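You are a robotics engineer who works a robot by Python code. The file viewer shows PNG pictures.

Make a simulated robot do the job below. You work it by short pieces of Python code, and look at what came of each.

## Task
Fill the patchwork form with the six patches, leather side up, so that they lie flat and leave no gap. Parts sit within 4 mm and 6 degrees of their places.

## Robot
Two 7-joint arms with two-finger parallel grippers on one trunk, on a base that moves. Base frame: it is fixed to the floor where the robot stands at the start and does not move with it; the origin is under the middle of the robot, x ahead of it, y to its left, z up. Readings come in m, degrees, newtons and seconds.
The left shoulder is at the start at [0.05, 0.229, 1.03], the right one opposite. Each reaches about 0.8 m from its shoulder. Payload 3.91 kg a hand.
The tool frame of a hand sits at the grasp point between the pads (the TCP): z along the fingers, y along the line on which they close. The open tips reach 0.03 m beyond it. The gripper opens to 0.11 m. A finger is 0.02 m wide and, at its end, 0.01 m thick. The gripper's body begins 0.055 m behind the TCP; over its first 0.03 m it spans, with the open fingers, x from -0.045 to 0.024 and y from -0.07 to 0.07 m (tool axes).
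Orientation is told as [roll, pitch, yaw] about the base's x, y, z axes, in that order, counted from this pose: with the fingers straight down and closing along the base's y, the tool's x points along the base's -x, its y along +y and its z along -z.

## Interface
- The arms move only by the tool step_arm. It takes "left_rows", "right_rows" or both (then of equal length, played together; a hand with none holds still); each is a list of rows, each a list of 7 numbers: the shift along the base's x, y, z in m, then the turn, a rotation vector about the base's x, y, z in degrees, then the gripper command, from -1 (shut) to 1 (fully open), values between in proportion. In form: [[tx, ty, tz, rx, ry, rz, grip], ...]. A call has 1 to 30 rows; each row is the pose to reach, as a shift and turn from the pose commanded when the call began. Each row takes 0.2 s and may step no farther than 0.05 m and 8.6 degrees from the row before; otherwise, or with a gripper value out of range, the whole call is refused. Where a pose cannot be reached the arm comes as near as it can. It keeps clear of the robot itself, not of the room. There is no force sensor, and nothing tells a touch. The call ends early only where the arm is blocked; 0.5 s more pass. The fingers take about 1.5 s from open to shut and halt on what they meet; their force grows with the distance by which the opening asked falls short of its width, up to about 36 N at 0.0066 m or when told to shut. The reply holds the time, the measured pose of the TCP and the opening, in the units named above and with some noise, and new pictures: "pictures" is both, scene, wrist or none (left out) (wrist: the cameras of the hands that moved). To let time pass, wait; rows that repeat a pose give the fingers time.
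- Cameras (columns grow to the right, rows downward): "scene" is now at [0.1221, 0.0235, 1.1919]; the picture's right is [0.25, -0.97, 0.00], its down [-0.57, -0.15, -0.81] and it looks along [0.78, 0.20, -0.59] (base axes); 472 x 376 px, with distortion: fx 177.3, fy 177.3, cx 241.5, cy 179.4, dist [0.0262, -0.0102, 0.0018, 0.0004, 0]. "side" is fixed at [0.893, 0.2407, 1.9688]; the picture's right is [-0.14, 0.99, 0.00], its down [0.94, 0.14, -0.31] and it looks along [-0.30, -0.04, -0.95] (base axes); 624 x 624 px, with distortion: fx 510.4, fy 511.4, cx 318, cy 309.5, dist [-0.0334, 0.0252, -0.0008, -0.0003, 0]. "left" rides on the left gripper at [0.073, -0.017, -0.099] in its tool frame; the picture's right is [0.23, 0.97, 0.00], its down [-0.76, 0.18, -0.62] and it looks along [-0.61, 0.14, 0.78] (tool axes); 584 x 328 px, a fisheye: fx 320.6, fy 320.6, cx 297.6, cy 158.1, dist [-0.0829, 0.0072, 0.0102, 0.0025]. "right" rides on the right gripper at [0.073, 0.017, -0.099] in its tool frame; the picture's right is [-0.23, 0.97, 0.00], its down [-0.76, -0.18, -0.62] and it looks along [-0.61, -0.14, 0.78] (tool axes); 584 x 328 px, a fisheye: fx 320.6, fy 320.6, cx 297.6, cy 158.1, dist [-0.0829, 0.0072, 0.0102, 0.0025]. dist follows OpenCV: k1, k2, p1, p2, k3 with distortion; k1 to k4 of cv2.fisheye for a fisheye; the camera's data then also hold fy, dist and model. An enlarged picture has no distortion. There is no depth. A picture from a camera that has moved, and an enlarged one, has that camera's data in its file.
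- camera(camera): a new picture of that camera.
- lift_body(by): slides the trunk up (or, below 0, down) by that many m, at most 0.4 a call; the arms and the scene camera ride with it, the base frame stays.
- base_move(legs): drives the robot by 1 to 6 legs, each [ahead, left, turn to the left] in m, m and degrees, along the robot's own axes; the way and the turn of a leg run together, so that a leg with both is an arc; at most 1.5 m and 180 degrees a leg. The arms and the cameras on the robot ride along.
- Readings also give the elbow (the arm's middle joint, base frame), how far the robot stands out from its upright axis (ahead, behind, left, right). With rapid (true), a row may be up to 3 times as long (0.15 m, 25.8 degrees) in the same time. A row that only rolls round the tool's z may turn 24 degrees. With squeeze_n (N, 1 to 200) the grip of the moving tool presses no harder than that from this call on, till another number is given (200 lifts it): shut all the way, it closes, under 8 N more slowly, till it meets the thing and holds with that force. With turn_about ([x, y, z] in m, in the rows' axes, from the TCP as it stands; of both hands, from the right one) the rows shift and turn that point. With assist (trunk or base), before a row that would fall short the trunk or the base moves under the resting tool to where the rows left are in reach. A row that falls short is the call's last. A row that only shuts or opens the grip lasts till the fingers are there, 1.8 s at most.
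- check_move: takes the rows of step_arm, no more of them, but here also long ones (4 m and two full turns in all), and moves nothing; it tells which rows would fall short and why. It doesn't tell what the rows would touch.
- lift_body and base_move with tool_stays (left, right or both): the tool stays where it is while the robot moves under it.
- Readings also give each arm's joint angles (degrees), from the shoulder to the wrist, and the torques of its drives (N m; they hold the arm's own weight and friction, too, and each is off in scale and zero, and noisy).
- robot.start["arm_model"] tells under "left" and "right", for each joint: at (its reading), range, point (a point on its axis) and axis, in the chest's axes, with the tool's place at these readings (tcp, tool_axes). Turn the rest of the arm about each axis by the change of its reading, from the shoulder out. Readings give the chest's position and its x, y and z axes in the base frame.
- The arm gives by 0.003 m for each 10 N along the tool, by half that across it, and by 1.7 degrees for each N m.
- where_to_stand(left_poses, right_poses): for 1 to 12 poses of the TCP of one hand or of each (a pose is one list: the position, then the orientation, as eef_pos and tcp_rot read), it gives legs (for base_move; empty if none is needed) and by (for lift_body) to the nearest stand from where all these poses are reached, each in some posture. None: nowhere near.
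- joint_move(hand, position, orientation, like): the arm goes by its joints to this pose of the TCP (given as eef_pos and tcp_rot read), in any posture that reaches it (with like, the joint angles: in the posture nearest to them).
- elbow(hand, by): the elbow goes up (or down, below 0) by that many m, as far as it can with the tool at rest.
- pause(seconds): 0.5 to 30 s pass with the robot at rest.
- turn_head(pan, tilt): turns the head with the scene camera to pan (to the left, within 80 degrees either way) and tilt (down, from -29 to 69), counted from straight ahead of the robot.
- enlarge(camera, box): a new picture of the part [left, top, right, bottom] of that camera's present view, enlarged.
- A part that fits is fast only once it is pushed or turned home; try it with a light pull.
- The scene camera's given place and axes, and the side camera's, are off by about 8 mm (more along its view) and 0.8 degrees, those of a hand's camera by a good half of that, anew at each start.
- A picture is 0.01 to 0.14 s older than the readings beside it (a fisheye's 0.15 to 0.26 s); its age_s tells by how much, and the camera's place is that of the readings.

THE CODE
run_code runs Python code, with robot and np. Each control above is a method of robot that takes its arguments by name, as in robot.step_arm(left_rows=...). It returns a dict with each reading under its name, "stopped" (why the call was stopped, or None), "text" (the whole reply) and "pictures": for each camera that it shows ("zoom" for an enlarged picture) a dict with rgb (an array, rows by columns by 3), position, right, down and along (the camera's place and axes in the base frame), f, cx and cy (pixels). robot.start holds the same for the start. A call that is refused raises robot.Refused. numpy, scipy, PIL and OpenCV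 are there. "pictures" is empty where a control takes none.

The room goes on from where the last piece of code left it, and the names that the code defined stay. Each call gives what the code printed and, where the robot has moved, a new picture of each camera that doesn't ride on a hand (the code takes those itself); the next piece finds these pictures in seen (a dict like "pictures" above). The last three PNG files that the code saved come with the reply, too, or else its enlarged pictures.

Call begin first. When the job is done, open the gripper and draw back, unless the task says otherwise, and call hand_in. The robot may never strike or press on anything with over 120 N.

Request:
begin()

```text
The code runs in /workdir/runs/start0.
time: 0.0
left_eef_pos: [0.2519, 0.2456, 1.1915]
left_tcp_rot: [0.0, -0.1, 0.1]
left_grip_width: 0.1101
left_joint angles: [-2.6, 132.2, 54.1, 104.2, -30.8, 112.8, -129.5]
left_joint torques: [4.1, 5.04, 3.15, -3.79, -0.01, 0.0, 0.03]
left_elbow: [0.0721, 0.4487, 1.2495]
right_eef_pos: [0.3523, -0.0013, 1.1124]
right_tcp_rot: [0.0, 0.0, 0.0]
right_grip_width: 0.1099
right_joint angles: [115.1, 10.7, -68.1, 88.0, -63.7, 115.2, -91.8]
right_joint torques: [10.5, 1.1, 4.21, -3.38, 0.07, 0.03, -0.08]
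right_elbow: [0.3273, -0.2674, 1.1683]
trunk travel left (down, up): [-0.25, 0.253]
robot x, y, heading: [-0.0005, -0.0012, 0.2]
stands out: [0.403, 0.295, 0.521, 0.333]
chest position: [0.0005, -0.0003, 1.0304]
chest axes: [[1.0, 0.0, 0.0], [0.0, 1.0, 0.0], [0.0, 0.0, 1.0]]
head pan, tilt: [14.2, 36.3]
at 0 s; pictures: scene, side
```

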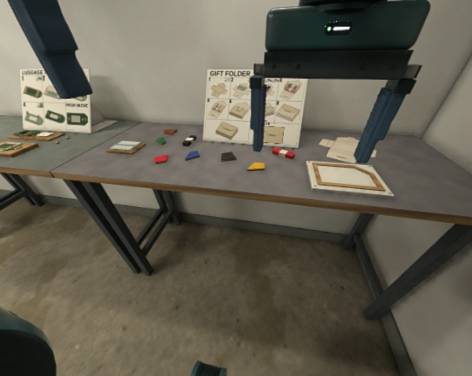

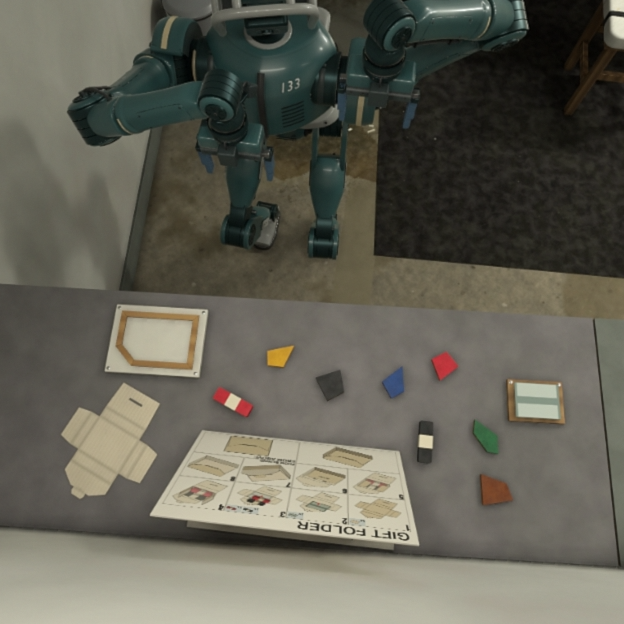

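```python
import cv2, json
from PIL import Image
print(robot.start.keys())
for k,v in robot.start['pictures'].items():
    print(k,{a:b for a,b in v.items() if a!='rgb'})
print(robot.start['arm_model'])
def save(img,name): Image.fromarray(np.asarray(img).astype(np.uint8)).save(name)
z1=robot.enlarge(camera='side',box=[95,285,225,395])
print(z1['text'])
print({a:b for a,b in z1['pictures']['zoom'].items() if a!='rgb'}, z1['pictures']['zoom']['rgb'].shape)
save(z1['pictures']['zoom']['rgb'],'z1.png')
z2=robot.enlarge(camera='side',box=[250,320,420,430])
save(z2['pictures']['zoom']['rgb'],'z2.png')
z3=robot.enlarge(camera='side',box=[400,340,580,520])
save(z3['pictures']['zoom']['rgb'],'z3.png')
```

```text
dict_keys(['stopped', 'text', 'time', 'left_eef_pos', 'left_tcp_rot', 'left_grip_width', 'left_joint angles', 'left_joint torques', 'left_elbow', 'right_eef_pos', 'right_tcp_rot', 'right_grip_width', 'right_joint angles', 'right_joint torques', 'right_elbow', 'trunk travel left (down, up)', 'robot x, y, heading', 'stands out', 'chest position', 'chest axes', 'head pan, tilt', 'pictures', 'arm_model'])
scene {'position': array([0.1221, 0.0235, 1.1919]), 'right': array([ 0.2454, -0.9694,  0.    ]), 'down': array([-0.5743, -0.1454, -0.8056]), 'along': array([ 0.781 ,  0.1977, -0.5925]), 'f': 177.3, 'cx': 241.5, 'cy': 179.4, 'fy': 177.3, 'dist': array([ 0.0262, -0.0102,  0.0018,  0.0004,  0.    ]), 'model': 'radial', 'age_s': 0.115}
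right {'position': array([0.2791, 0.0162, 1.2132]), 'right': array([2.256e-01, 9.742e-01, 7.000e-04]), 'down': array([ 0.7627, -0.1771,  0.622 ]), 'along': array([ 0.6061, -0.1398, -0.783 ]), 'f': 320.6, 'cx': 297.6, 'cy': 158.1, 'fy': 320.6, 'dist': array([-0.0829,  0.0072,  0.0102,  0.0025]), 'model': 'fisheye', 'age_s': 0.22}
left {'position': array([0.1783, 0.2297, 1.2925]), 'right': array([-0.2286,  0.9735, -0.0023]), 'down': array([0.7596, 0.1799, 0.625 ]), 'along': array([ 0.6089,  0.1412, -0.7807]), 'f': 320.6, 'cx': 297.6, 'cy': 158.1, 'fy': 320.6, 'dist': array([-0.0829,  0.0072,  0.0102,  0.0025]), 'model': 'fisheye', 'age_s': 0.207}
side {'position': array([0.893 , 0.2407, 1.9688]), 'right': array([-0.1423,  0.9898,  0.    ]), 'down': array([ 0.9418,  0.1354, -0.3076]), 'along': array([-0.3045, -0.0438, -0.9515]), 'f': 510.4, 'cx': 318.0, 'cy': 309.5, 'fy': 511.4, 'dist': array([-0.0334,  0.0252, -0.0008, -0.0003,  0.    ]), 'model': 'radial', 'age_s': 0.099}
{'left': {'at': [-2.65, 132.22, 54.11, 104.23, -30.8, 112.85, -129.49], 'range': [[-66.0, 170.0], [-23.0, 147.0], [-147.0, 147.0], [2.0, 144.0], [-164.0, 164.0], [-115.0, 115.0], [-172.0, 172.0]], 'point': [[0.05, 0.1646, 0.0], [0.05, 0.229, 0.0], [0.0529, 0.2979, 0.0624], [0.0719, 0.4477, 0.2196], [0.1319, 0.3912, 0.2728], [0.2516, 0.2464, 0.3523], [0.2517, 0.2464, 0.2973]], 'axis': [[0.0, -1.0, 0.0], [0.9989, 0.0, -0.0462], [-0.0311, -0.7405, -0.6713], [0.7892, 0.394, -0.4711], [-0.5869, 0.7097, -0.3896], [0.7705, 0.6375, 0.0005], [-0.0014, 0.0008, 1.0]], 'slides': [False, False, False, False, False, False, False], 'tcp': [0.2519, 0.2463, 0.1623], 'tool_axes': [[-1.0, -0.002, -0.0014], [-0.002, 1.0, -0.0008], [0.0014, -0.0008, -1.0]]}, 'right': {'at': [115.07, 10.67, -68.06, 87.95, -63.67, 115.16, -91.81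], 'range': [[-66.0, 170.0], [-23.0, 147.0], [-147.0, 147.0], [2.0, 144.0], [-164.0, 164.0], [-115.0, 115.0], [-172.0, 172.0]], 'point': [[0.05, -0.1646, 0.0], [0.05, -0.229, 0.0], [0.1328, -0.2462, 0.0387], [0.3259, -0.2681, 0.1373], [0.3465, -0.1857, 0.1862], [0.3524, -0.0012, 0.273], [0.3524, -0.0012, 0.218]], 'axis': [[0.0, -1.0, 0.0], [0.4237, 0.0, -0.9058], [0.8902, -0.1851, 0.4164], [-0.4556, -0.3671, 0.8109], [0.029, 0.9044, 0.4257], [-0.9995, 0.0321, -0.0001], [0.0001, 0.0006, -1.0]], 'slides': [False, False, False, False, False, False, False], 'tcp': [0.3524, -0.0011, 0.083], 'tool_axes': [[-1.0, 0.0006, -0.0001], [0.0006, 1.0, 0.0006], [0.0001, 0.0006, -1.0]]}}
4.75 times; it has an f, cx and cy of its own
{'position': array([0.893 , 0.2407, 1.9688]), 'right': array([-0.1423,  0.9898,  0.    ]), 'down': array([ 0.9418,  0.1354, -0.3076]), 'along': array([-0.3045, -0.0438, -0.9515]), 'f': 2426.6, 'cx': 1066.3, 'cy': 165.8, 'age_s': 0.099} (624, 624, 3)
at 0 s; pictures: z1.png, z2.png, z3.png
```

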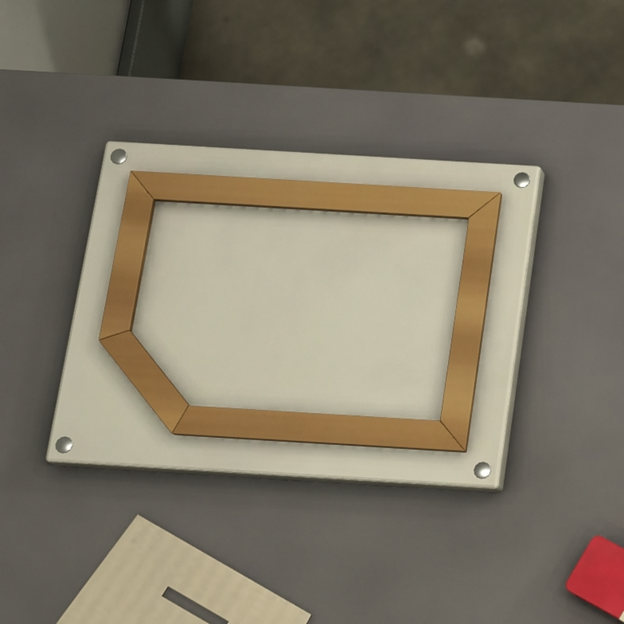

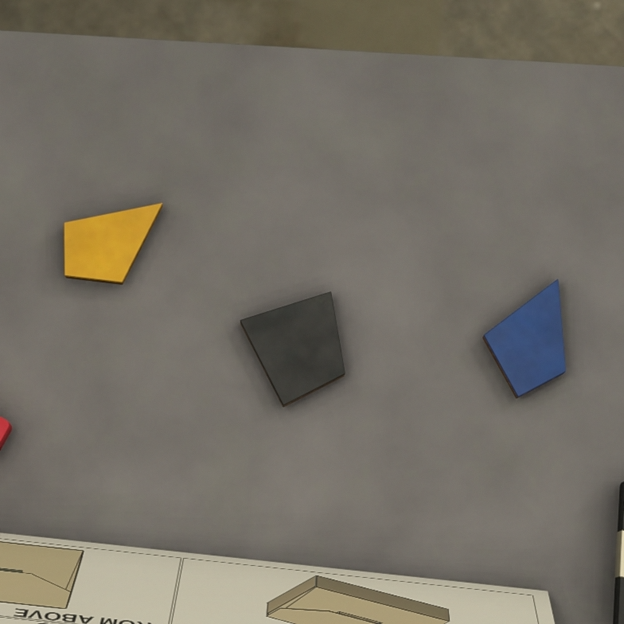

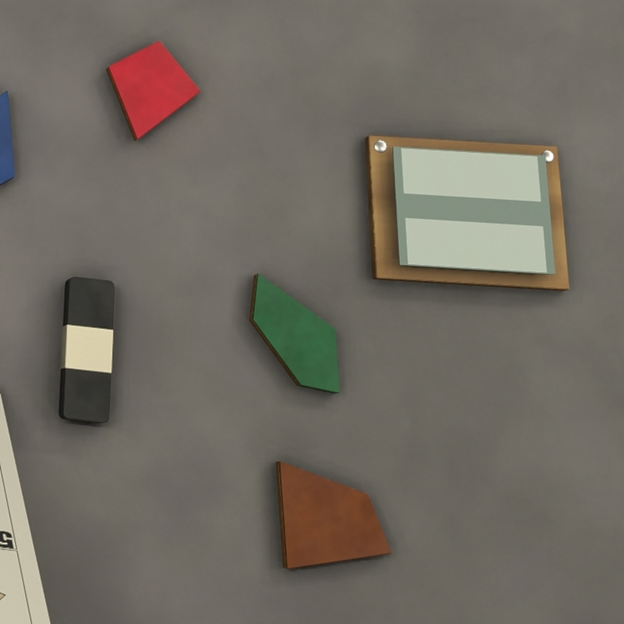

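```python
ctr={'yellow':(280,356),'black':(330,385),'blue':(394,383),'red':(444,365),'green':(486,437),'brown':(495,490)}
Z={}
tiles=[]
for n,(u,v) in ctr.items():
    z=robot.enlarge(camera='side',box=[u-35,v-35,u+35,v+35])['pictures']['zoom']
    Z[n]=z; tiles.append(z['rgb']); print(n,z['f'],z['cx'],z['cy'],z['rgb'].shape)
save(np.hstack(tiles[:2]),'a.png');save(np.hstack(tiles[2:4]),'b.png');save(np.hstack(tiles[4:]),'c.png')
```

```text
yellow 4545.9 651.0 -102.1 (624, 624, 3)
black 4540.6 204.4 -359.6 (624, 624, 3)
blue 4524.7 -363.4 -340.1 (624, 624, 3)
red 4508.9 -804.8 -179.7 (624, 624, 3)
green 4477.7 -1171.0 -812.2 (624, 624, 3)
brown 4462.2 -1248.1 -1276.4 (624, 624, 3)
at 0 s; pictures: a.png, b.png, c.png
```

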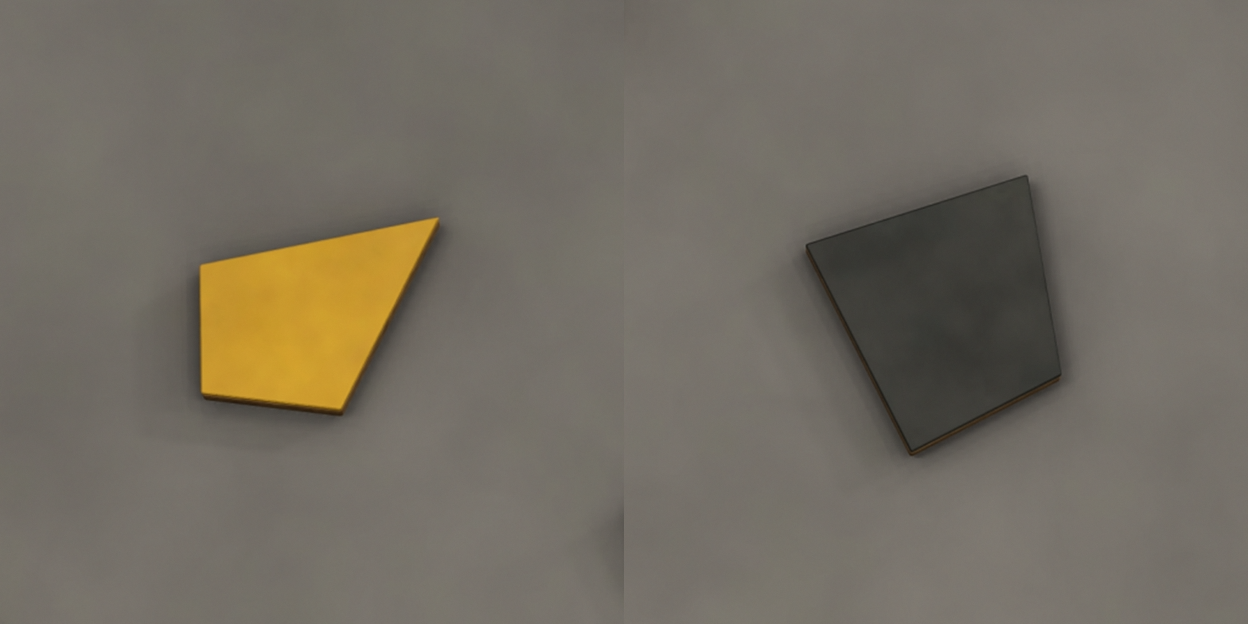

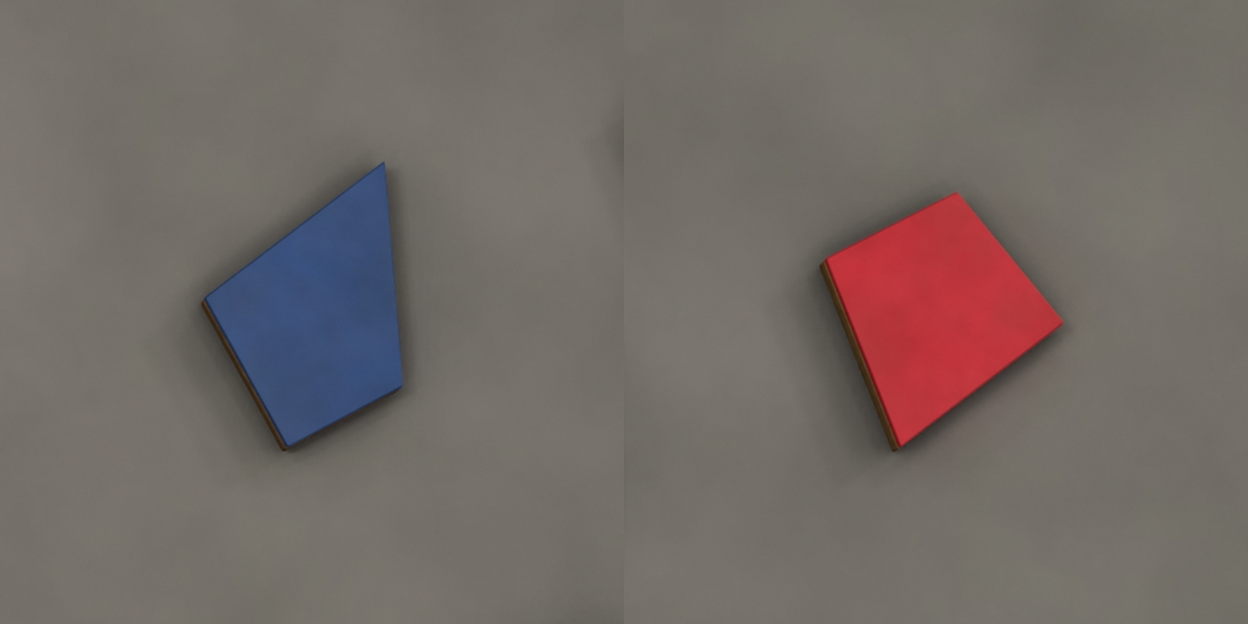

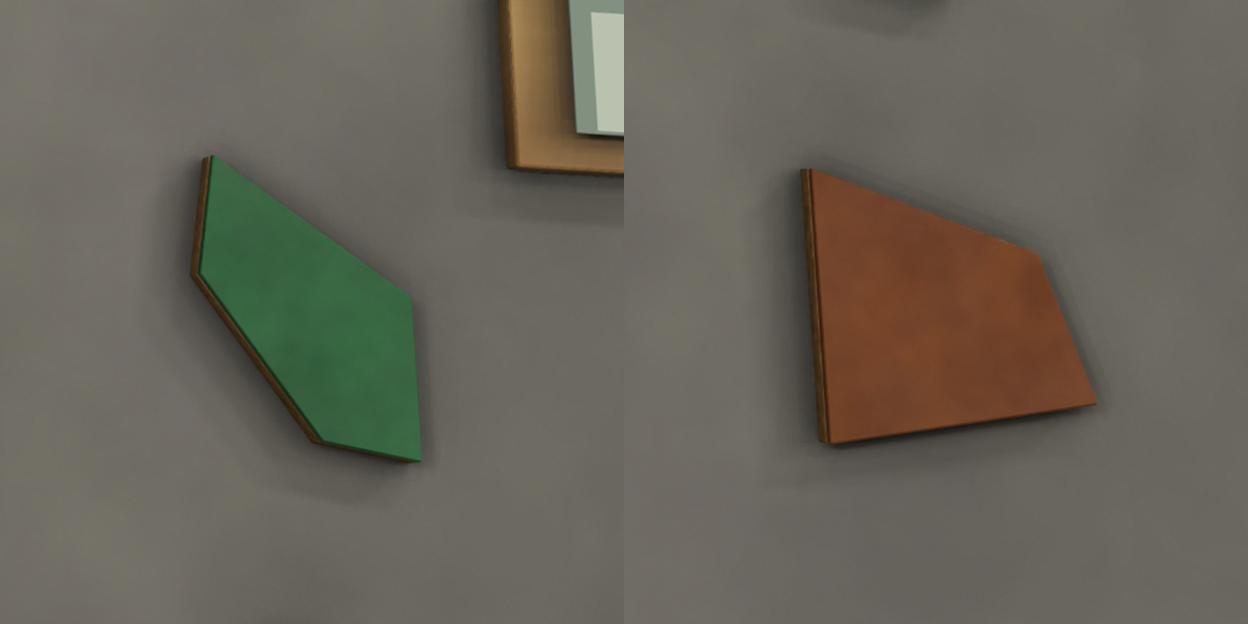

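```python
def ray(P,uv):
    uv=np.atleast_2d(np.array(uv,float))
    K=np.array([[P['f'],0,P['cx']],[0,P.get('fy',P['f']),P['cy']],[0,0,1]])
    m=P.get('model')
    if m=='fisheye':
        n=cv2.fisheye.undistortPoints(uv.reshape(-1,1,2),K,np.array(P['dist'],float)).reshape(-1,2)
    elif m=='radial':
        n=cv2.undistortPoints(uv.reshape(-1,1,2),K,np.array(P['dist'],float)).reshape(-1,2)
    else:
        n=(uv-[P['cx'],P['cy']])/P['f']
    d=n[:,:1]*P['right']+n[:,1:]*P['down']+P['along']
    return d/np.linalg.norm(d,axis=1,keepdims=True)
def onz(P,uv,z):
    d=ray(P,uv); t=(z-P['position'][2])/d[:,2]
    return P['position']+d*t[:,None]
def proj(P,X):
    X=np.atleast_2d(np.array(X,float))-P['position']
    R=np.array([P['right'],P['down'],P['along']])
    c=X@R.T
    K=np.array([[P['f'],0,P['cx']],[0,P.get('fy',P['f']),P['cy']],[0,0,1]])
    m=P.get('model')
    if m=='fisheye':
        return cv2.fisheye.projectPoints(c.reshape(-1,1,3),np.zeros(3),np.zeros(3),K,np.array(P['dist'],float))[0].reshape(-1,2)
    if m=='radial':
        return cv2.projectPoints(c,np.zeros(3),np.zeros(3),K,np.array(P['dist'],float))[0].reshape(-1,2)
    return c[:,:2]/c[:,2:]*P['f']+[P['cx'],P['cy']]
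def tri(obs):
    A=np.zeros((3,3));b=np.zeros(3)
    for P,uv in obs:
        d=ray(P,uv)[0];M=np.eye(3)-np.outer(d,d);A+=M;b+=M@P['position']
    X=np.linalg.solve(A,b)
    return X,[np.linalg.norm(np.cross(X-P['position'],ray(P,uv)[0])) for P,uv in obs]
ZF=robot.enlarge(camera='side',box=[103,287,213,397])['pictures']['zoom']
save(ZF['rgb'],'a.png')
S1=robot.enlarge(camera='scene',box=[295,140,405,215])['pictures']['zoom']
S2=robot.enlarge(camera='scene',box=[145,110,285,190])['pictures']['zoom']
save(S1['rgb'],'b.png');save(S2['rgb'],'c.png')
```

```text
at 0 s; pictures: a.png, b.png, c.png
```

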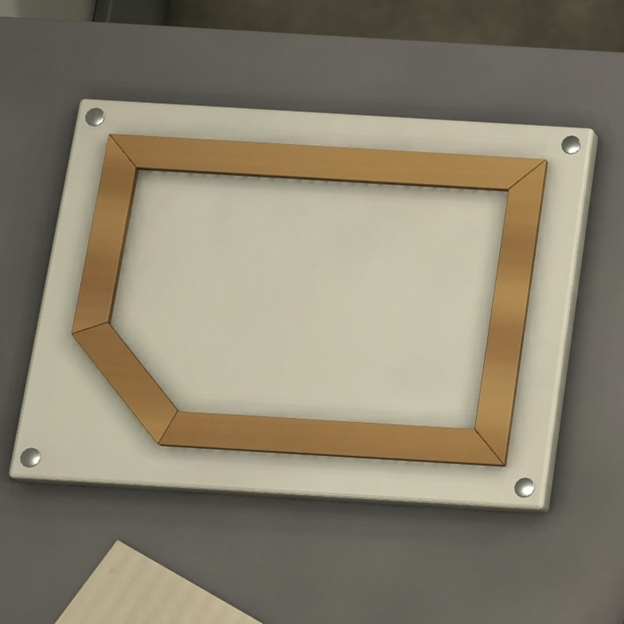

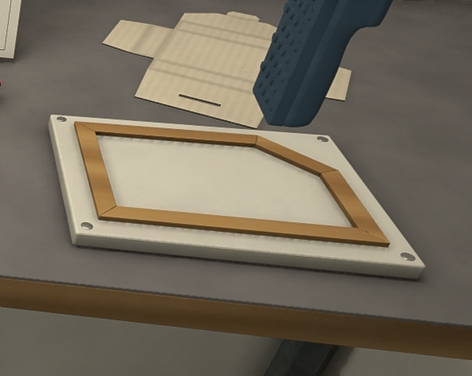

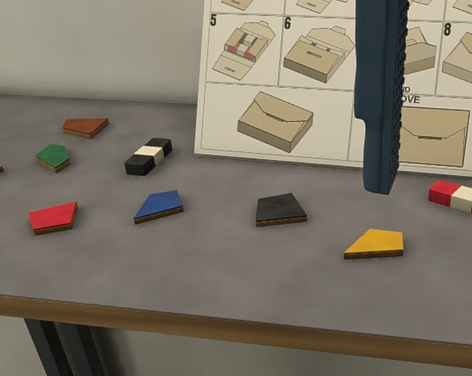

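```python
for a,b in [((95,117),(408,257)),((571,145),(87,226)),((524,488),(62,119)),((30,457),(323,139)),((109,134),(389,243)),((547,160),(100,217))]:
    print(tri([(ZF,a),(S1,b)]))
print(tri([(Z['yellow'],(438,218)),(S2,(344,253))]))
print(tri([(Z['blue'],(384,162)),(S2,(134,218))]))
print(tri([(Z['black'],(807-624,245)),(S2,(307,215))]))
```

```text
(array([ 0.59412543, -0.27400983,  0.85945727]), [np.float64(0.011047339960327442), np.float64(0.011047339960327548)])
(array([ 0.58071125, -0.07816739,  0.85751223]), [np.float64(0.009433142535854077), np.float64(0.009433142535854049)])
(array([ 0.72213684, -0.06724961,  0.85951299]), [np.float64(0.010497268906258884), np.float64(0.01049726890625891)])
(array([ 0.73536068, -0.26293274,  0.8612333 ]), [np.float64(0.01202997562573522), np.float64(0.012029975625735222)])
(array([ 0.60162258, -0.26448057,  0.8631903 ]), [np.float64(0.010736954701315096), np.float64(0.010736954701315065)])
(array([ 0.58901559, -0.08610985,  0.86053679]), [np.float64(0.009906017566749784), np.float64(0.009906017566749744)])
(array([0.62939628, 0.14014687, 0.85311499]), [np.float64(0.008297604716229071), np.float64(0.00829760471622909)])
(array([0.64366151, 0.3865217 , 0.85280703]), [np.float64(0.007487059747916451), np.float64(0.007487059747916373)])
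(array([0.69490954, 0.19828586, 0.85405342]), [np.float64(0.008547119467862425), np.float64(0.008547119467862341)])
at 0 s; pictures: none, as the robot has not moved
```

```python
px={'yellow':[(200.5,265),(438,217.5),(342,409),(202,392)],
'black':[(807-624,245),(1027-624,175.5),(1061-624,374),(912-624,450)],
'blue':[(206,299),(384.5,161.5),(402,385),(288,446)],
'red':[(828-624,260),(957-624,192),(1063-624,323),(902-624,446)],
'green':[(213,155),(412,297),(421,460),(323,440),(200,273)],
'brown':[(812-624,169),(1039-624,254),(1096-624,403),(831-624,442)]}
def ccw(p):
    a=0.5*np.sum(p[:,0]*np.roll(p[:,1],-1)-p[:,1]*np.roll(p[:,0],-1))
    return p if a>0 else p[::-1]
def area(p): return 0.5*np.sum(p[:,0]*np.roll(p[:,1],-1)-p[:,1]*np.roll(p[:,0],-1))
def desc(p):
    e=np.roll(p,-1,0)-p; L=np.linalg.norm(e,axis=1)
    h=np.degrees(np.arctan2(e[:,1],e[:,0]))
    ang=180-(h-np.roll(h,1))%360
    return np.round(L*1000,1),np.round(ang,1),np.round(h,1)
poly={}
for n in px:
    p=ccw(onz(Z[n],px[n],0.855)[:,:2]); poly[n]=p
    print(n,np.round(p,4).tolist(),*desc(p),round(area(p)*1e6))
form=ccw(onz(ZF,[(135.5,167),(508,190),(475,429),(178,410.5),(109,322)],0.860)[:,:2])
print(form,*desc(form),area(form)*1e6,sum(area(p) for p in poly.values())*1e6)
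```

```text
yellow [[0.6803, 0.0973], [0.6796, 0.1324], [0.6279, 0.1484], [0.6485, 0.0913]] [35.2 54.1 60.7 32.4] [ 99.4 108.3  53.   99.2] [ 91.2 162.8 -70.2  10.6] 1873
black [[0.7389, 0.2391], [0.7154, 0.2727], [0.6678, 0.2581], [0.6928, 0.2065]] [41.  49.8 57.3 56.5] [ 90.2 108.   81.2  80.7] [ 125.  -163.   -64.2   35.2] 2570
blue [[0.7142, 0.3762], [0.6953, 0.4024], [0.6403, 0.3931], [0.681, 0.3525]] [32.4 55.8 57.4 40.7] [ 89.8 116.   54.6  99.6] [ 125.7 -170.3  -44.9   35.5] 1965
red [[0.66, 0.479], [0.6232, 0.5168], [0.5934, 0.4883], [0.6155, 0.4573]] [52.7 41.3 38.1 49.5] [71.8 90.5 98.1 99.5] [ 134.2 -136.3  -54.4   26. ] 2017
green [[0.7629, 0.5578], [0.7979, 0.5889], [0.7992, 0.6123], [0.7613, 0.6088], [0.7343, 0.5595]] [46.8 23.4 38.  56.2 28.7] [134.8 134.8  81.6 123.9  64.8] [  41.7   86.8 -174.8 -118.7   -3.5] 2089
brown [[0.9053, 0.5854], [0.8879, 0.6464], [0.8566, 0.6322], [0.8451, 0.5783]] [63.4 34.3 55.1 60.6] [ 80.8  81.6 126.4  71.2] [ 105.9 -155.7 -102.1    6.7] 2658
[[ 0.68099995 -0.23408803]
 [ 0.71202662 -0.19785962]
 [ 0.70262322 -0.08038052]
 [ 0.60473972 -0.08885445]
 [ 0.61668492 -0.24023066]] [ 47.7 117.9  98.2 151.8  64.6] [136.  134.8  89.6  90.4  89.1] [  49.4   94.6 -175.1  -85.5    5.5] 14328.49604709991 13170.674637839875
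at 0 s; pictures: none, as the robot has not moved
```

```python
from scipy.optimize import least_squares
from scipy.spatial.transform import Rotation as Rot
def R2(a): a=np.radians(a); return np.array([[np.cos(a),-np.sin(a)],[np.sin(a),np.cos(a)]])
def centroid(p):
    q=np.roll(p,-1,0); c=p[:,0]*q[:,1]-p[:,1]*q[:,0]
    return ((p+q)*c[:,None]).sum(0)/(3*c.sum())
names=list(poly)
# (piece, edge) against (piece or form, edge)
adj=[('green',0,'F',0),('green',1,'F',1),('green',4,'F',4),('blue',0,'F',4),('blue',3,'F',3),('brown',0,'F',3),('red',1,'F',3),('red',0,'F',2),('black',0,'F',2),('black',3,'F',1),('yellow',3,'F',1),
('green',3,'blue',1),('black',1,'red',3),('yellow',1,'brown',2),('green',2,'yellow',2),('blue',2,'brown',1),('blue',2,'yellow',2),('red',2,'brown',3),('black',2,'yellow',0),('black',2,'brown',3)]
def sd(P,i,X):
    a=P[i];b=P[(i+1)%len(P)];t=(b-a)/np.linalg.norm(b-a);n=np.array([t[1],-t[0]]);return (X-a)@n
def solve_layout(poly,form):
    loc={n:poly[n]-centroid(poly[n]) for n in names}
    x0=[]
    for n in names:
        a=[a for a in adj if a[0]==n and a[2]=='F'][0]
        th=desc(form)[2][a[3]]-desc(loc[n])[2][a[1]]
        x0+=[*centroid(form),(th+180)%360-180]
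    x0+=[0.002,0.002]
    def place(x): return {n:loc[n]@R2(x[3*i+2]).T+x[3*i:3*i+2] for i,n in enumerate(names)}
    def res(x):
        Q=place(x);r=[]
        for a,i,b,j in adj:
            E=Q[a][[i,(i+1)%len(Q[a])]]
            if b=='F': r+=list(-sd(form,j,E)-x[-1])
            else: r+=list(sd(Q[b],j,E)-x[-2])
        return np.array(r)*1000
    s=least_squares(res,x0)
    return place(s.x),s
Q,s=solve_layout(poly,form)
print(np.round(s.fun,2),s.x[-2:]*1000)
for i,n in enumerate(names): print(n,np.round(centroid(poly[n]),4),np.round(s.x[3*i:3*i+3],4))
col={'yellow':(230,170,30),'black':(60,60,60),'blue':(50,80,150),'red':(210,40,50),'green':(50,120,70),'brown':(150,75,40)}
def drawlay(Q,form,extra=[]):
    im=np.full((700,900,3),220,np.uint8);c=centroid(form)
    f=lambda p:np.round(np.c_[450-(p[:,1]-c[1])*4000,350-(p[:,0]-c[0])*4000]).astype(np.int32)
    cv2.polylines(im,[f(form)],True,(0,0,0),1)
    for n in Q:
        cv2.fillPoly(im,[f(Q[n])],col[n])
        cc=centroid(Q[n])
        for i,p in enumerate(f(Q[n]*0.8+cc*0.2)): cv2.putText(im,str(i),(int(p[0])-5,int(p[1])+5),0,0.5,(255,255,255),1)
    for e,cl in extra: cv2.polylines(im,[f(e)],True,cl,2)
    return im
save(drawlay(Q,form),'a.png')
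```

```text
[-0.3  -0.11 -0.02  0.09  0.25 -0.25  0.36 -0.01 -0.16 -0.07 -0.35  0.28
  0.13  0.01  0.04 -0.02  0.11 -0.06 -0.09  0.24 -0.14  0.05 -0.32  0.11
  0.05  0.1  -0.08 -0.    0.22 -0.42 -0.36  0.38  0.08  0.18 -0.13  0.11
  0.02  0.07  0.16 -0.16] [1.83622954 1.05962991]
yellow [0.6572 0.1189] [ 0.6824 -0.1607 84.3303]
black [0.7027 0.2429] [ 0.6798 -0.111  59.7187]
blue [0.6805 0.3808] [   0.6388   -0.2122 -120.8538]
red [0.6244 0.4855] [ 0.6309 -0.1087 50.6809]
green [0.7692 0.5856] [ 0.683  -0.2049  7.9962]
brown [0.8748 0.6078] [ 6.346000e-01 -1.604000e-01  1.691787e+02]
at 0 s; pictures: a.png
```

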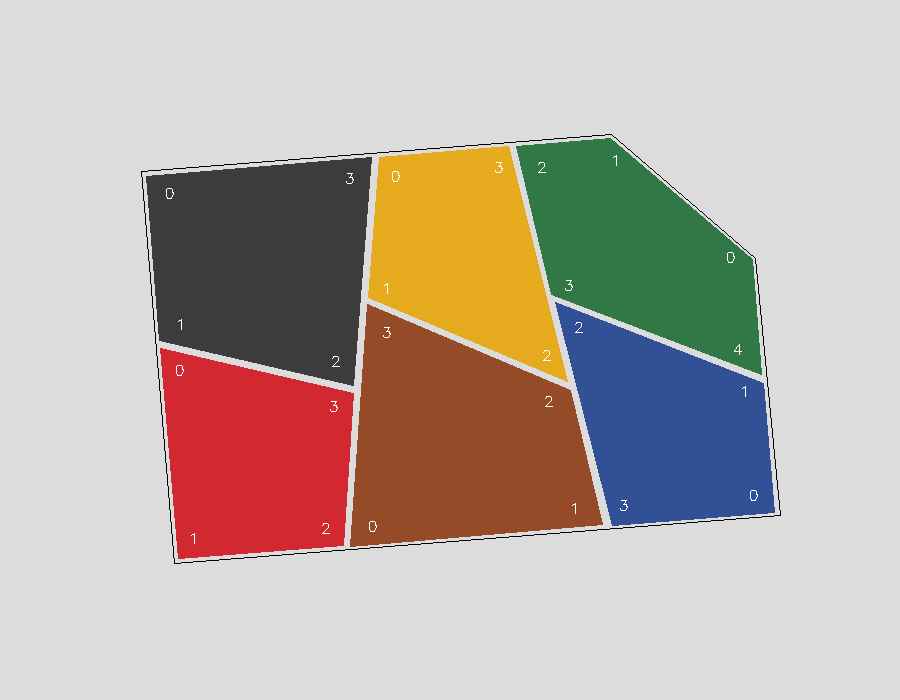

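```python
SD=robot.start['pictures']['side']; SC=robot.start['pictures']['scene']
print('wall',onz(SD,[(135,285),(160,130)],0))
print('edge',onz(SD,[(0,284),(200,296),(400,307),(595,318)],0.845))
print('poster foot',onz(SD,[(203,431),(398,451)],0.845))
print('poster top',tri([(SD,(150,515)),(SC,(308,68))]),tri([(SD,(419,545)),(SC,(207,69))]))
print('legs',onz(SC,[(372,318),(147,272)],0))
print('folds',onz(SD,[(125,383),(159,401),(233,402),(426,441),(507,379),(565,423)],0.85))
for yaw in (0,60,-60):
    print(robot.where_to_stand(right_poses=[[0.65,-0.16,0.88,0,0,yaw],[0.65,-0.16,1.0,0,0,yaw]])['text'])
z=robot.enlarge(camera='side',box=[60,0,540,300])
```

```text
wall [[ 2.65662121e-01 -6.13557075e-01  0.00000000e+00]
 [-4.90570699e-01 -6.92462825e-01  2.22044605e-16]]
edge [[ 0.57829897 -0.56678423  0.845     ]
 [ 0.53989985 -0.08873724  0.845     ]
 [ 0.50029389  0.37640353  0.845     ]
 [ 0.46266063  0.82819659  0.845     ]]
poster foot [[ 0.84070504 -0.0172966   0.845     ]
 [ 0.82227101  0.40278454  0.845     ]]
poster top (array([ 0.99034959, -0.0178648 ,  1.12565068]), [np.float64(0.009647289943510554), np.float64(0.009647289943510521)]) (array([0.97636792, 0.40298009, 1.11911439]), [np.float64(0.006225172294360335), np.float64(0.006225172294360513)])
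legs [[ 0.63390458 -0.58080816  0.        ]
 [ 0.54353624  0.77291083  0.        ]]
folds [[ 0.76460748 -0.20894094  0.85      ]
 [ 0.79219646 -0.12491445  0.85      ]
 [ 0.77082438  0.03585917  0.85      ]
 [ 0.793685    0.45934439  0.85      ]
 [ 0.6354648   0.62710404  0.85      ]
 [ 0.71430686  0.75554817  0.85      ]]
legs: [[0.15, 0.0, 0.0]]
by: 0.0
legs: [[0.15, 0.0, 0.0]]
by: 0.0
legs: [[0.15, 0.0, 0.0]]
by: 0.0
at 0 s; pictures: scene, side, 017_zoom.png
```

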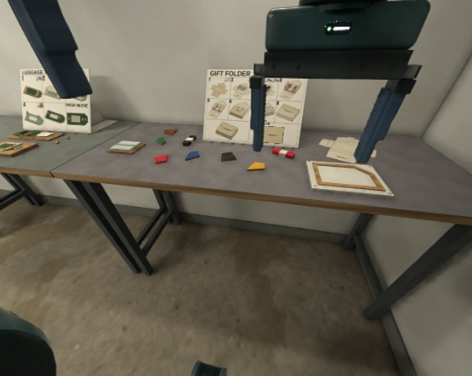

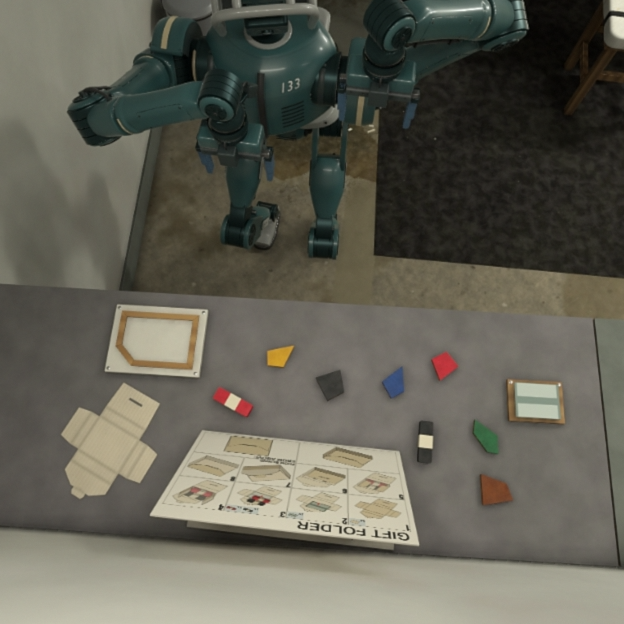

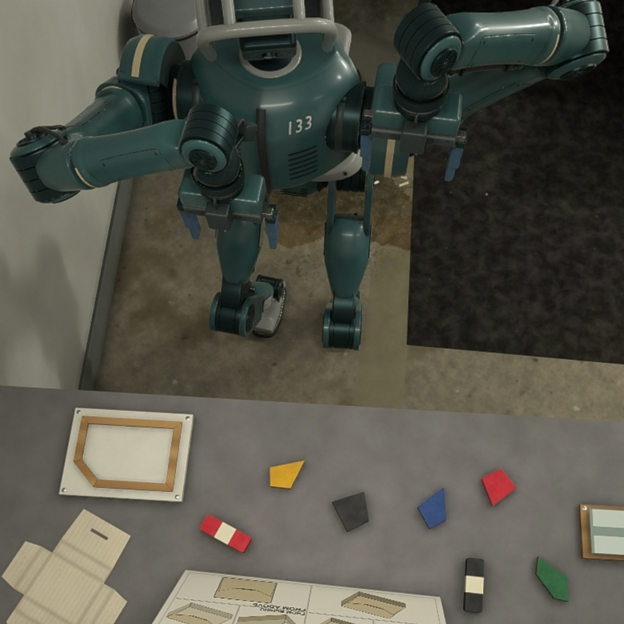

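```python
r=robot.lift_body(by=0.15); print(r['text'])
r=robot.base_move(legs=[[0.2,0.03,0]]); print(r['text'])
```

```text
time: 2.4
left_eef_pos: [0.2518, 0.2454, 1.3409]
left_tcp_rot: [-0.1, -0.1, 0.1]
left_grip_width: 0.1101
left_joint angles: [-2.8, 132.2, 54.2, 104.2, -30.8, 112.9, -129.4]
left_joint torques: [3.87, 5.41, 3.36, -4.02, 0.05, 0.07, -0.01]
left_elbow: [0.0734, 0.4474, 1.3995]
right_eef_pos: [0.3535, -0.0018, 1.2633]
right_tcp_rot: [0.0, 0.0, -0.1]
right_grip_width: 0.1099
right_joint angles: [115.1, 10.7, -68.1, 87.9, -63.7, 115.2, -91.8]
right_joint torques: [10.94, 0.67, 4.45, -3.66, 0.16, 0.12, -0.11]
right_elbow: [0.327, -0.2685, 1.3144]
trunk travel left (down, up): [-0.4, 0.103]
robot x, y, heading: [-0.0005, -0.0012, 0.2]
stands out: [0.403, 0.295, 0.521, 0.333]
chest position: [0.0002, 0.0001, 1.1797]
chest axes: [[1.0, 0.0, -0.0001], [0.0, 1.0, 0.0], [0.0001, 0.0, 1.0]]
head pan, tilt: [14.2, 36.3]
time: 4.3
left_eef_pos: [0.4485, 0.2748, 1.342]
left_tcp_rot: [0.0, -0.1, 0.0]
left_grip_width: 0.1101
left_joint angles: [-2.8, 132.3, 54.3, 104.1, -30.8, 112.9, -129.5]
left_joint torques: [4.14, 4.63, 3.15, -3.74, -0.01, 0.01, 0.01]
left_elbow: [0.2685, 0.4766, 1.3996]
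right_eef_pos: [0.5487, 0.0285, 1.2626]
right_tcp_rot: [0.0, 0.0, -0.1]
right_grip_width: 0.1099
right_joint angles: [115.1, 10.6, -68.0, 87.9, -63.7, 115.2, -91.8]
right_joint torques: [10.56, 1.43, 4.21, -3.5, 0.1, 0.03, -0.09]
right_elbow: [0.5213, -0.2385, 1.3157]
trunk travel left (down, up): [-0.399, 0.104]
robot x, y, heading: [0.1967, 0.0287, -0.2]
stands out: [0.403, 0.295, 0.521, 0.333]
chest position: [0.1958, 0.0287, 1.1801]
chest axes: [[1.0, -0.0014, -0.0005], [0.0014, 1.0, -0.0001], [0.0005, 0.0001, 1.0]]
head pan, tilt: [14.2, 36.3]
at 4 s; pictures: scene, side
```

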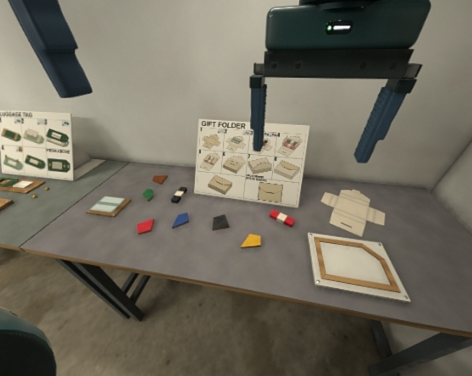

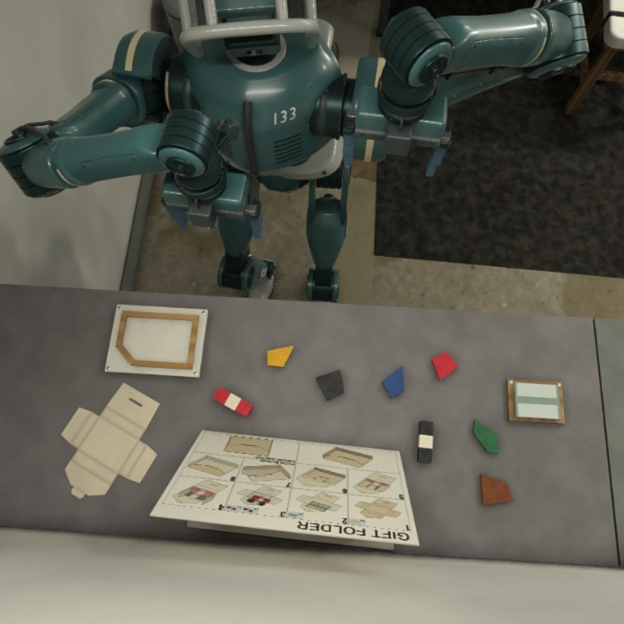

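```python
R0=np.diag([-1.,1,-1])
def Rtool(rpy): return Rot.from_euler('xyz',rpy,degrees=True).as_matrix()@R0
last=r; G={'right':1.0,'left':1.0}
def state(h='right'):
    return np.array(last[h+'_eef_pos']),np.array(last[h+'_tcp_rot'])
def mkrows(dp,rv,g,step,astep,minrows=1):
    n=max(minrows,int(np.ceil(np.linalg.norm(dp)/step)),int(np.ceil(np.linalg.norm(rv)/astep)))
    return [[*(dp*(i+1)/n),*(rv*(i+1)/n),g] for i in range(n)]
def rel(dp=(0,0,0),rv=(0,0,0),g=None,h='right',step=0.03,astep=7,hold=1,**kw):
    global last
    if g is not None: G[h]=g
    dp=np.array(dp,float);rv=np.array(rv,float)
    n=max(1,int(np.ceil(np.linalg.norm(dp)/step)),int(np.ceil(np.linalg.norm(rv)/astep)))
    k=int(np.ceil(n/(30-hold)))
    for j in range(k):
        rows=mkrows(dp/k,rv/k,G[h],step,astep)
        if j==k-1: rows+= [rows[-1]]*hold
        rows=[[float(x) for x in w] for w in rows][:30]
        last=robot.step_arm(**{h+'_rows':rows},**kw)
        if last['stopped']: print('STOPPED',last['stopped']); break
    return last
def goto(p,rpy,g=None,h='right',**kw):
    p0,r0=state(h)
    if np.isscalar(rpy): rpy=[0,0,rpy]
    rv=np.degrees(Rot.from_matrix(Rtool(rpy)@Rtool(r0).T).as_rotvec())
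    return rel(np.array(p)-p0,rv,g,h,**kw)
def show(h='right'):
    print(last['time'],last[h+'_eef_pos'],last[h+'_tcp_rot'],'w',last[h+'_grip_width'],'q',last[h+'_joint angles'],'elb',last[h+'_elbow'],'base',last['robot x, y, heading'],last['chest position'])
def cam(c='right'):
    q=robot.camera(camera=c); return q['pictures'][c]
print(robot.check_move(right_rows=[[0.05,-0.19,-0.22,0,0,0,1]])['text'])
goto([0.60,-0.16,1.04],0); show()
P=cam(); save(P['rgb'],'a.png'); print({a:b for a,b in P.items() if a!='rgb'})
print(robot.camera(camera='right').keys())
```

```text
every row is in reach
6.8 [0.6005, -0.1596, 1.0403] [0.1, 0.0, -0.1] w 0.1099 q [102.9, 49.6, -95.4, 115.1, -80.6, 90.4, -114.9] elb [0.456, -0.4232, 1.2229] base [0.1958, 0.0298, -0.1] [0.1961, 0.0298, 1.1775]
{'position': array([ 0.5286, -0.1409,  1.1406]), 'right': array([0.229 , 0.9734, 0.0012]), 'down': array([ 0.7607, -0.1798,  0.6238]), 'along': array([ 0.6074, -0.1419, -0.7816]), 'f': 320.6, 'cx': 297.6, 'cy': 158.1, 'fy': 320.6, 'dist': array([-0.0829,  0.0072,  0.0102,  0.0025]), 'model': 'fisheye', 'age_s': 0.202}
dict_keys(['stopped', 'text', 'taken', 'pictures'])
at 7 s; pictures: scene, side, a.png
```

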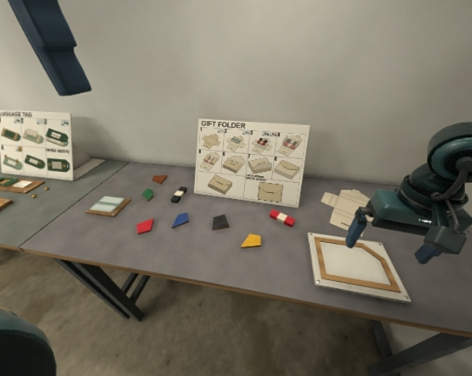

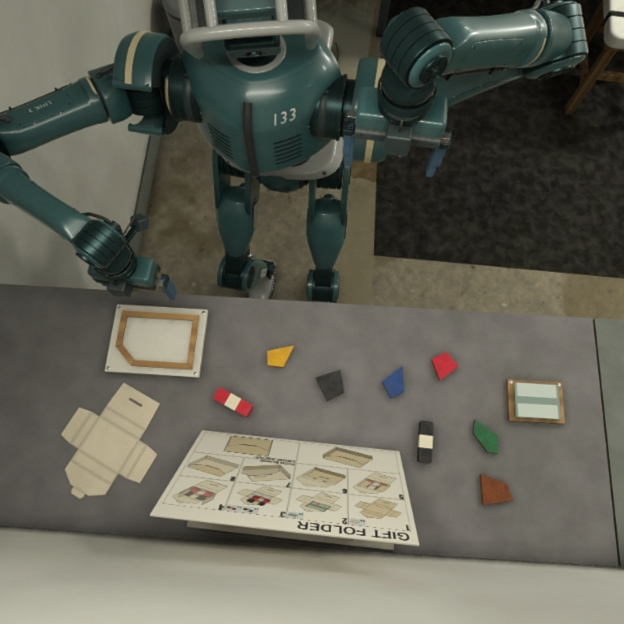

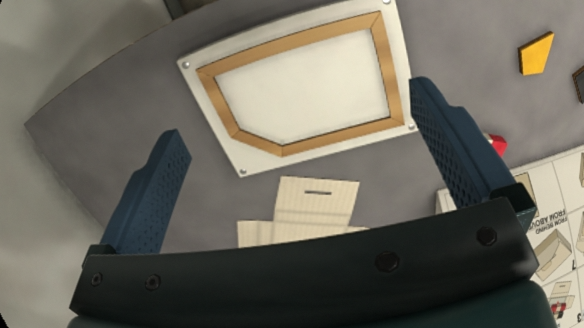

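```python
goto([0.64,-0.16,0.97],0); show()
P=cam(); save(P['rgb'],'a.png')
zz=robot.enlarge(camera='right',box=[140,0,460,230]); print(zz['text']); z=zz['pictures']['zoom']; save(z['rgb'],'b.png')
print({a:b for a,b in z.items() if a!='rgb'},z['rgb'].shape)
print({a:b for a,b in P.items() if a!='rgb'})
```

```text
8.0 [0.6421, -0.1604, 0.97] [0.0, 0.0, -0.1] w 0.1099 q [94.1, 45.9, -99.6, 106.3, -89.1, 82.8, -119.9] elb [0.4715, -0.4076, 1.1943] base [0.1958, 0.0298, -0.1] [0.1958, 0.0295, 1.1838]
1.43 times; it has an f, cx and cy of its own
{'position': array([ 0.5685, -0.1449,  1.0697]), 'right': array([ 0.2273,  0.9738, -0.0012]), 'down': array([ 0.762 , -0.177 ,  0.6229]), 'along': array([ 0.6065, -0.1425, -0.7823]), 'f': 457.5, 'cx': 286.2, 'cy': 377.6, 'age_s': 0.206} (584, 584, 3)
{'position': array([ 0.5685, -0.1449,  1.0697]), 'right': array([ 0.2273,  0.9738, -0.0012]), 'down': array([ 0.762 , -0.177 ,  0.6229]), 'along': array([ 0.6065, -0.1425, -0.7823]), 'f': 320.6, 'cx': 297.6, 'cy': 158.1, 'fy': 320.6, 'dist': array([-0.0829,  0.0072,  0.0102,  0.0025]), 'model': 'fisheye', 'age_s': 0.206}
at 8 s; pictures: scene, side, a.png, b.png
```

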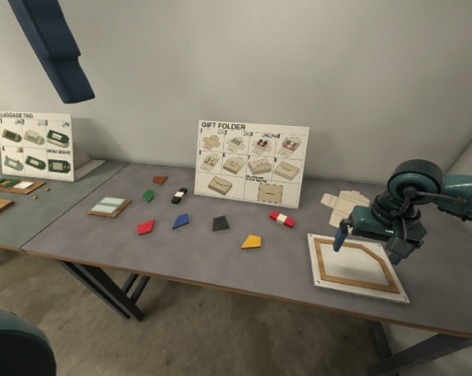

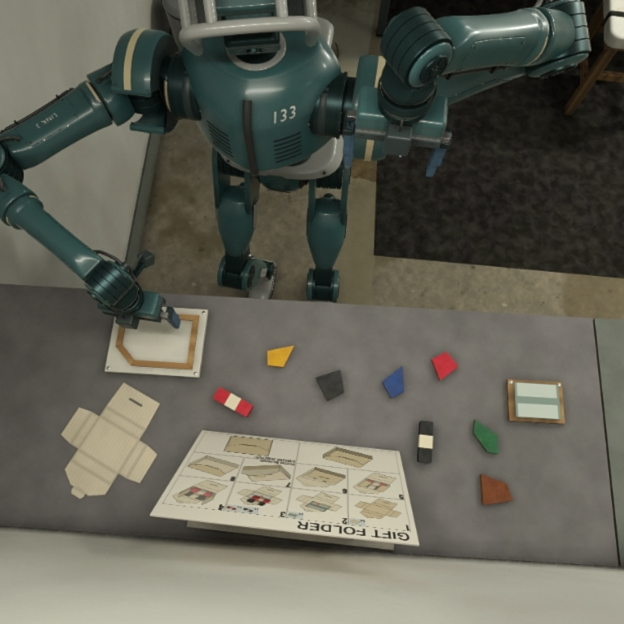

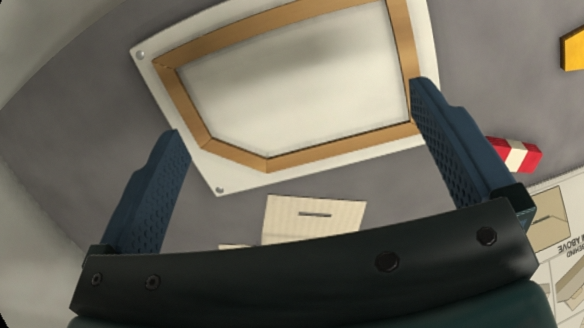

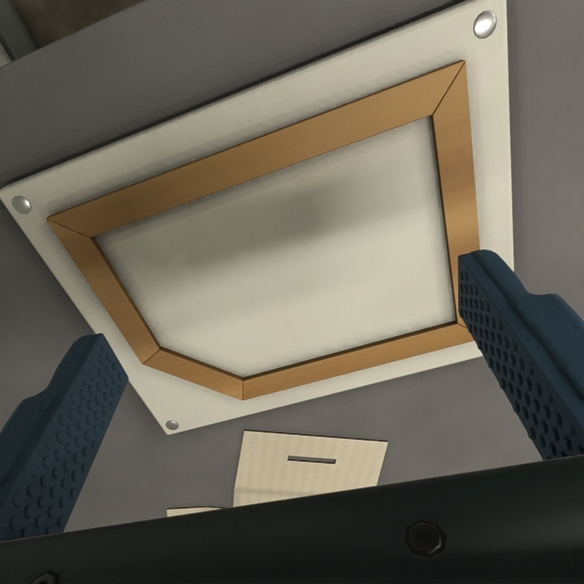

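```python
A=[];B=[]
for i in range(8):
    q=robot.pause(seconds=0.5); P=cam()
    A.append([*q['right_eef_pos'],*q['right_tcp_rot'],*q['chest position'],*q['robot x, y, heading']]);B.append([*P['position'],*P['along']])
np.set_printoptions(suppress=True,linewidth=200,precision=4)
print(np.array(A));print(np.array(B))
print(np.mean(B,0)[:3]-np.mean(A,0)[:3])
last=q
```

```text
[[ 0.6412 -0.1615  0.9687  0.      0.     -0.1     0.1958  0.0295  1.1838  0.1958  0.0298 -0.1   ]
 [ 0.6411 -0.1615  0.9688  0.      0.     -0.1     0.1958  0.0295  1.1838  0.1958  0.0298 -0.1   ]
 [ 0.6411 -0.1615  0.9688  0.      0.     -0.1     0.1958  0.0295  1.1838  0.1958  0.0298 -0.1   ]
 [ 0.6411 -0.1615  0.9688  0.      0.     -0.1     0.1958  0.0295  1.1838  0.1958  0.0298 -0.1   ]
 [ 0.6411 -0.1615  0.9688  0.      0.     -0.1     0.1958  0.0295  1.1838  0.1958  0.0298 -0.1   ]
 [ 0.6411 -0.1615  0.9688  0.      0.     -0.1     0.1958  0.0295  1.1838  0.1958  0.0298 -0.1   ]
 [ 0.6411 -0.1615  0.9688  0.      0.     -0.1     0.1958  0.0295  1.1838  0.1958  0.0298 -0.1   ]
 [ 0.6411 -0.1615  0.9688  0.      0.     -0.1     0.1958  0.0295  1.1838  0.1958  0.0298 -0.1   ]]
[[ 0.5683 -0.1453  1.069   0.6069 -0.1419 -0.782 ]
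 [ 0.5683 -0.1453  1.069   0.6068 -0.142  -0.7821]
 [ 0.5683 -0.1453  1.069   0.6068 -0.142  -0.782 ]
 [ 0.5683 -0.1453  1.069   0.6068 -0.142  -0.7821]
 [ 0.5683 -0.1453  1.069   0.6068 -0.142  -0.7821]
 [ 0.5683 -0.1453  1.069   0.6068 -0.142  -0.7821]
 [ 0.5683 -0.1453  1.0691  0.6068 -0.142  -0.7821]
 [ 0.5683 -0.1453  1.069   0.6068 -0.142  -0.7821]]
[-0.0728  0.0162  0.1002]
at 12 s; pictures: scene, side
```

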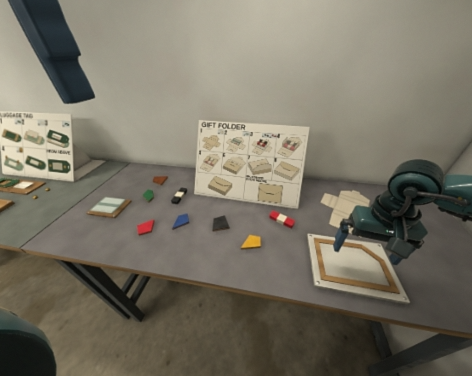

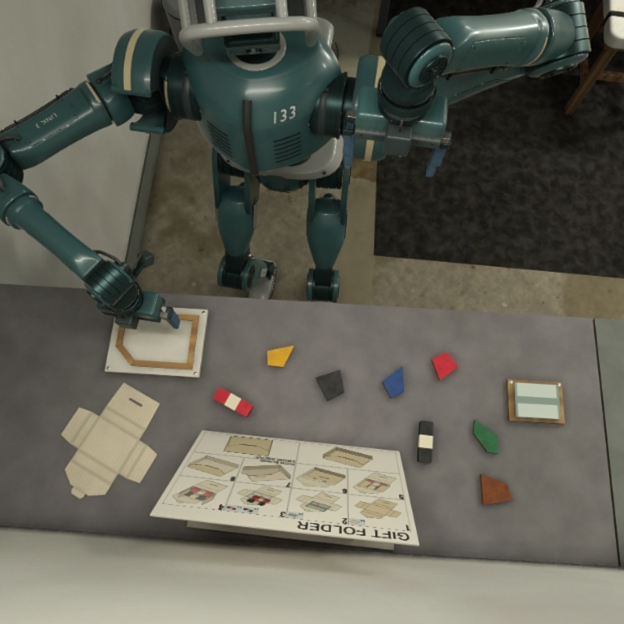

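```python
def settle(t=0.7):
    global last
    last=robot.pause(seconds=t); return last
def zoom(box,c='right'):
    z=robot.enlarge(camera=c,box=[int(b) for b in box])['pictures']['zoom']
    z['tcp']=np.array(last['right_eef_pos']); z['rpy']=np.array(last['right_tcp_rot']); z['w']=last['right_grip_width']; z['base']=np.array(last['robot x, y, heading'])
    return z
def zoom_on(X,margin=12,c='right'):
    P=cam(c); uv=proj(P,X); H,W=P['rgb'].shape[:2]
    lo=np.maximum(uv.min(0)-margin,0); hi=np.minimum(uv.max(0)+margin,[W,H])
    return zoom([*lo,*hi],c)
def offs(p,d):
    n=len(p); e=np.roll(p,-1,0)-p; t=e/np.linalg.norm(e,axis=1,keepdims=True); N=np.c_[t[:,1],-t[:,0]]
    Np=np.roll(N,1,0)
    return p+d*(N+Np)/(1+(N*Np).sum(1))[:,None]
def z3(p,z): return np.c_[p,np.full(len(p),z)]
CAL=[]
c=centroid(form)
for yaw,pitch,roll,zh,back in [(0,0,0,0.96,0.03),(40,0,0,0.97,0.03),(80,0,0,0.99,0.03),(-40,0,0,0.97,0.03),(-80,0,0,0.99,0.03),(0,0,0,1.05,0.05),(0,20,0,0.98,0.0),(0,-20,0,0.95,0.08),(0,0,20,0.98,0.03)]:
    p=c-back*np.array([np.cos(np.radians(yaw)),np.sin(np.radians(yaw))])
    if roll: p=p+[0,-0.03]
    goto([*p,zh],[roll,pitch,yaw]); settle(); show()
    CAL.append(zoom_on(z3(offs(form,0.016),0.86)))
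def grid(ims,n=3,sz=None):
    ims=[cv2.resize(np.asarray(i),(sz,sz),interpolation=cv2.INTER_AREA) if sz else np.asarray(i) for i in ims]
    while len(ims)%n: ims.append(np.zeros_like(ims[0]))
    return np.vstack([np.hstack(ims[i:i+n]) for i in range(0,len(ims),n)])
save(grid([z['rgb'] for z in CAL],3,420),'a.png')
```

```text
13.5 [0.6277, -0.1567, 0.9627] [0.0, -0.1, 0.4] w 0.1099 q [93.4, 46.6, -99.9, 109.6, -90.4, 82.1, -117.6] elb [0.4756, -0.4124, 1.1926] base [0.1958, 0.0298, -0.1] [0.1958, 0.0295, 1.1838]
15.9 [0.6333, -0.1781, 0.9673] [-0.4, 0.1, 39.6] w 0.1099 q [93.2, 49.2, -98.8, 108.6, -90.3, 83.5, -160.5] elb [0.4607, -0.4206, 1.1932] base [0.1958, 0.0298, -0.1] [0.1958, 0.0294, 1.1838]
17.2 [0.64, -0.1791, 0.975] [0.1, -0.2, 50.1] w 0.1099 q [93.5, 49.3, -97.8, 107.3, -89.2, 84.2, -172.4] elb [0.4611, -0.4232, 1.1951] base [0.1958, 0.0298, -0.1] [0.1958, 0.0295, 1.1838]
21.1 [0.6337, -0.1384, 0.969] [-0.3, 0.3, -39.9] w 0.1099 q [90.9, 43.2, -95.6, 107.1, -90.5, 85.1, -76.4] elb [0.485, -0.397, 1.1843] base [0.1958, 0.0298, -0.1] [0.1958, 0.0295, 1.1838]
23.4 [0.6518, -0.1284, 0.9911] [0.2, 0.2, -80.0] w 0.1099 q [93.9, 40.3, -95.2, 102.8, -87.7, 86.5, -37.7] elb [0.4937, -0.3851, 1.1988] base [0.1958, 0.0298, -0.1] [0.1965, 0.0296, 1.1813]
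26.9 [0.6097, -0.1586, 1.0484] [0.2, -0.2, 0.0] w 0.1099 q [98.6, 48.8, -89.8, 113.1, -82.2, 93.7, -115.4] elb [0.4623, -0.4195, 1.214] base [0.1958, 0.0298, -0.1] [0.1971, 0.0297, 1.1837]
28.8 [0.6545, -0.1588, 0.9816] [-0.1, 20.1, 0.0] w 0.1099 q [89.5, 36.6, -93.5, 85.1, -75.0, 99.6, -130.7] elb [0.5068, -0.3692, 1.1792] base [0.1958, 0.0298, -0.1] [0.1971, 0.0297, 1.1837]
31.2 [0.5802, -0.1569, 0.9497] [0.1, -20.1, -0.3] w 0.1099 q [87.3, 55.3, -100.1, 133.3, -119.7, 78.8, -97.7] elb [0.4371, -0.4454, 1.1741] base [0.1958, 0.0298, -0.1] [0.1958, 0.0293, 1.1847]
33.3 [0.6267, -0.1878, 0.9784] [19.6, 0.0, 0.3] w 0.1099 q [87.2, 61.1, -91.5, 109.2, -79.0, 72.4, -134.6] elb [0.4139, -0.4601, 1.1758] base [0.1958, 0.0298, -0.1] [0.1958, 0.0292, 1.1847]
at 33 s; pictures: scene, side, a.png
```

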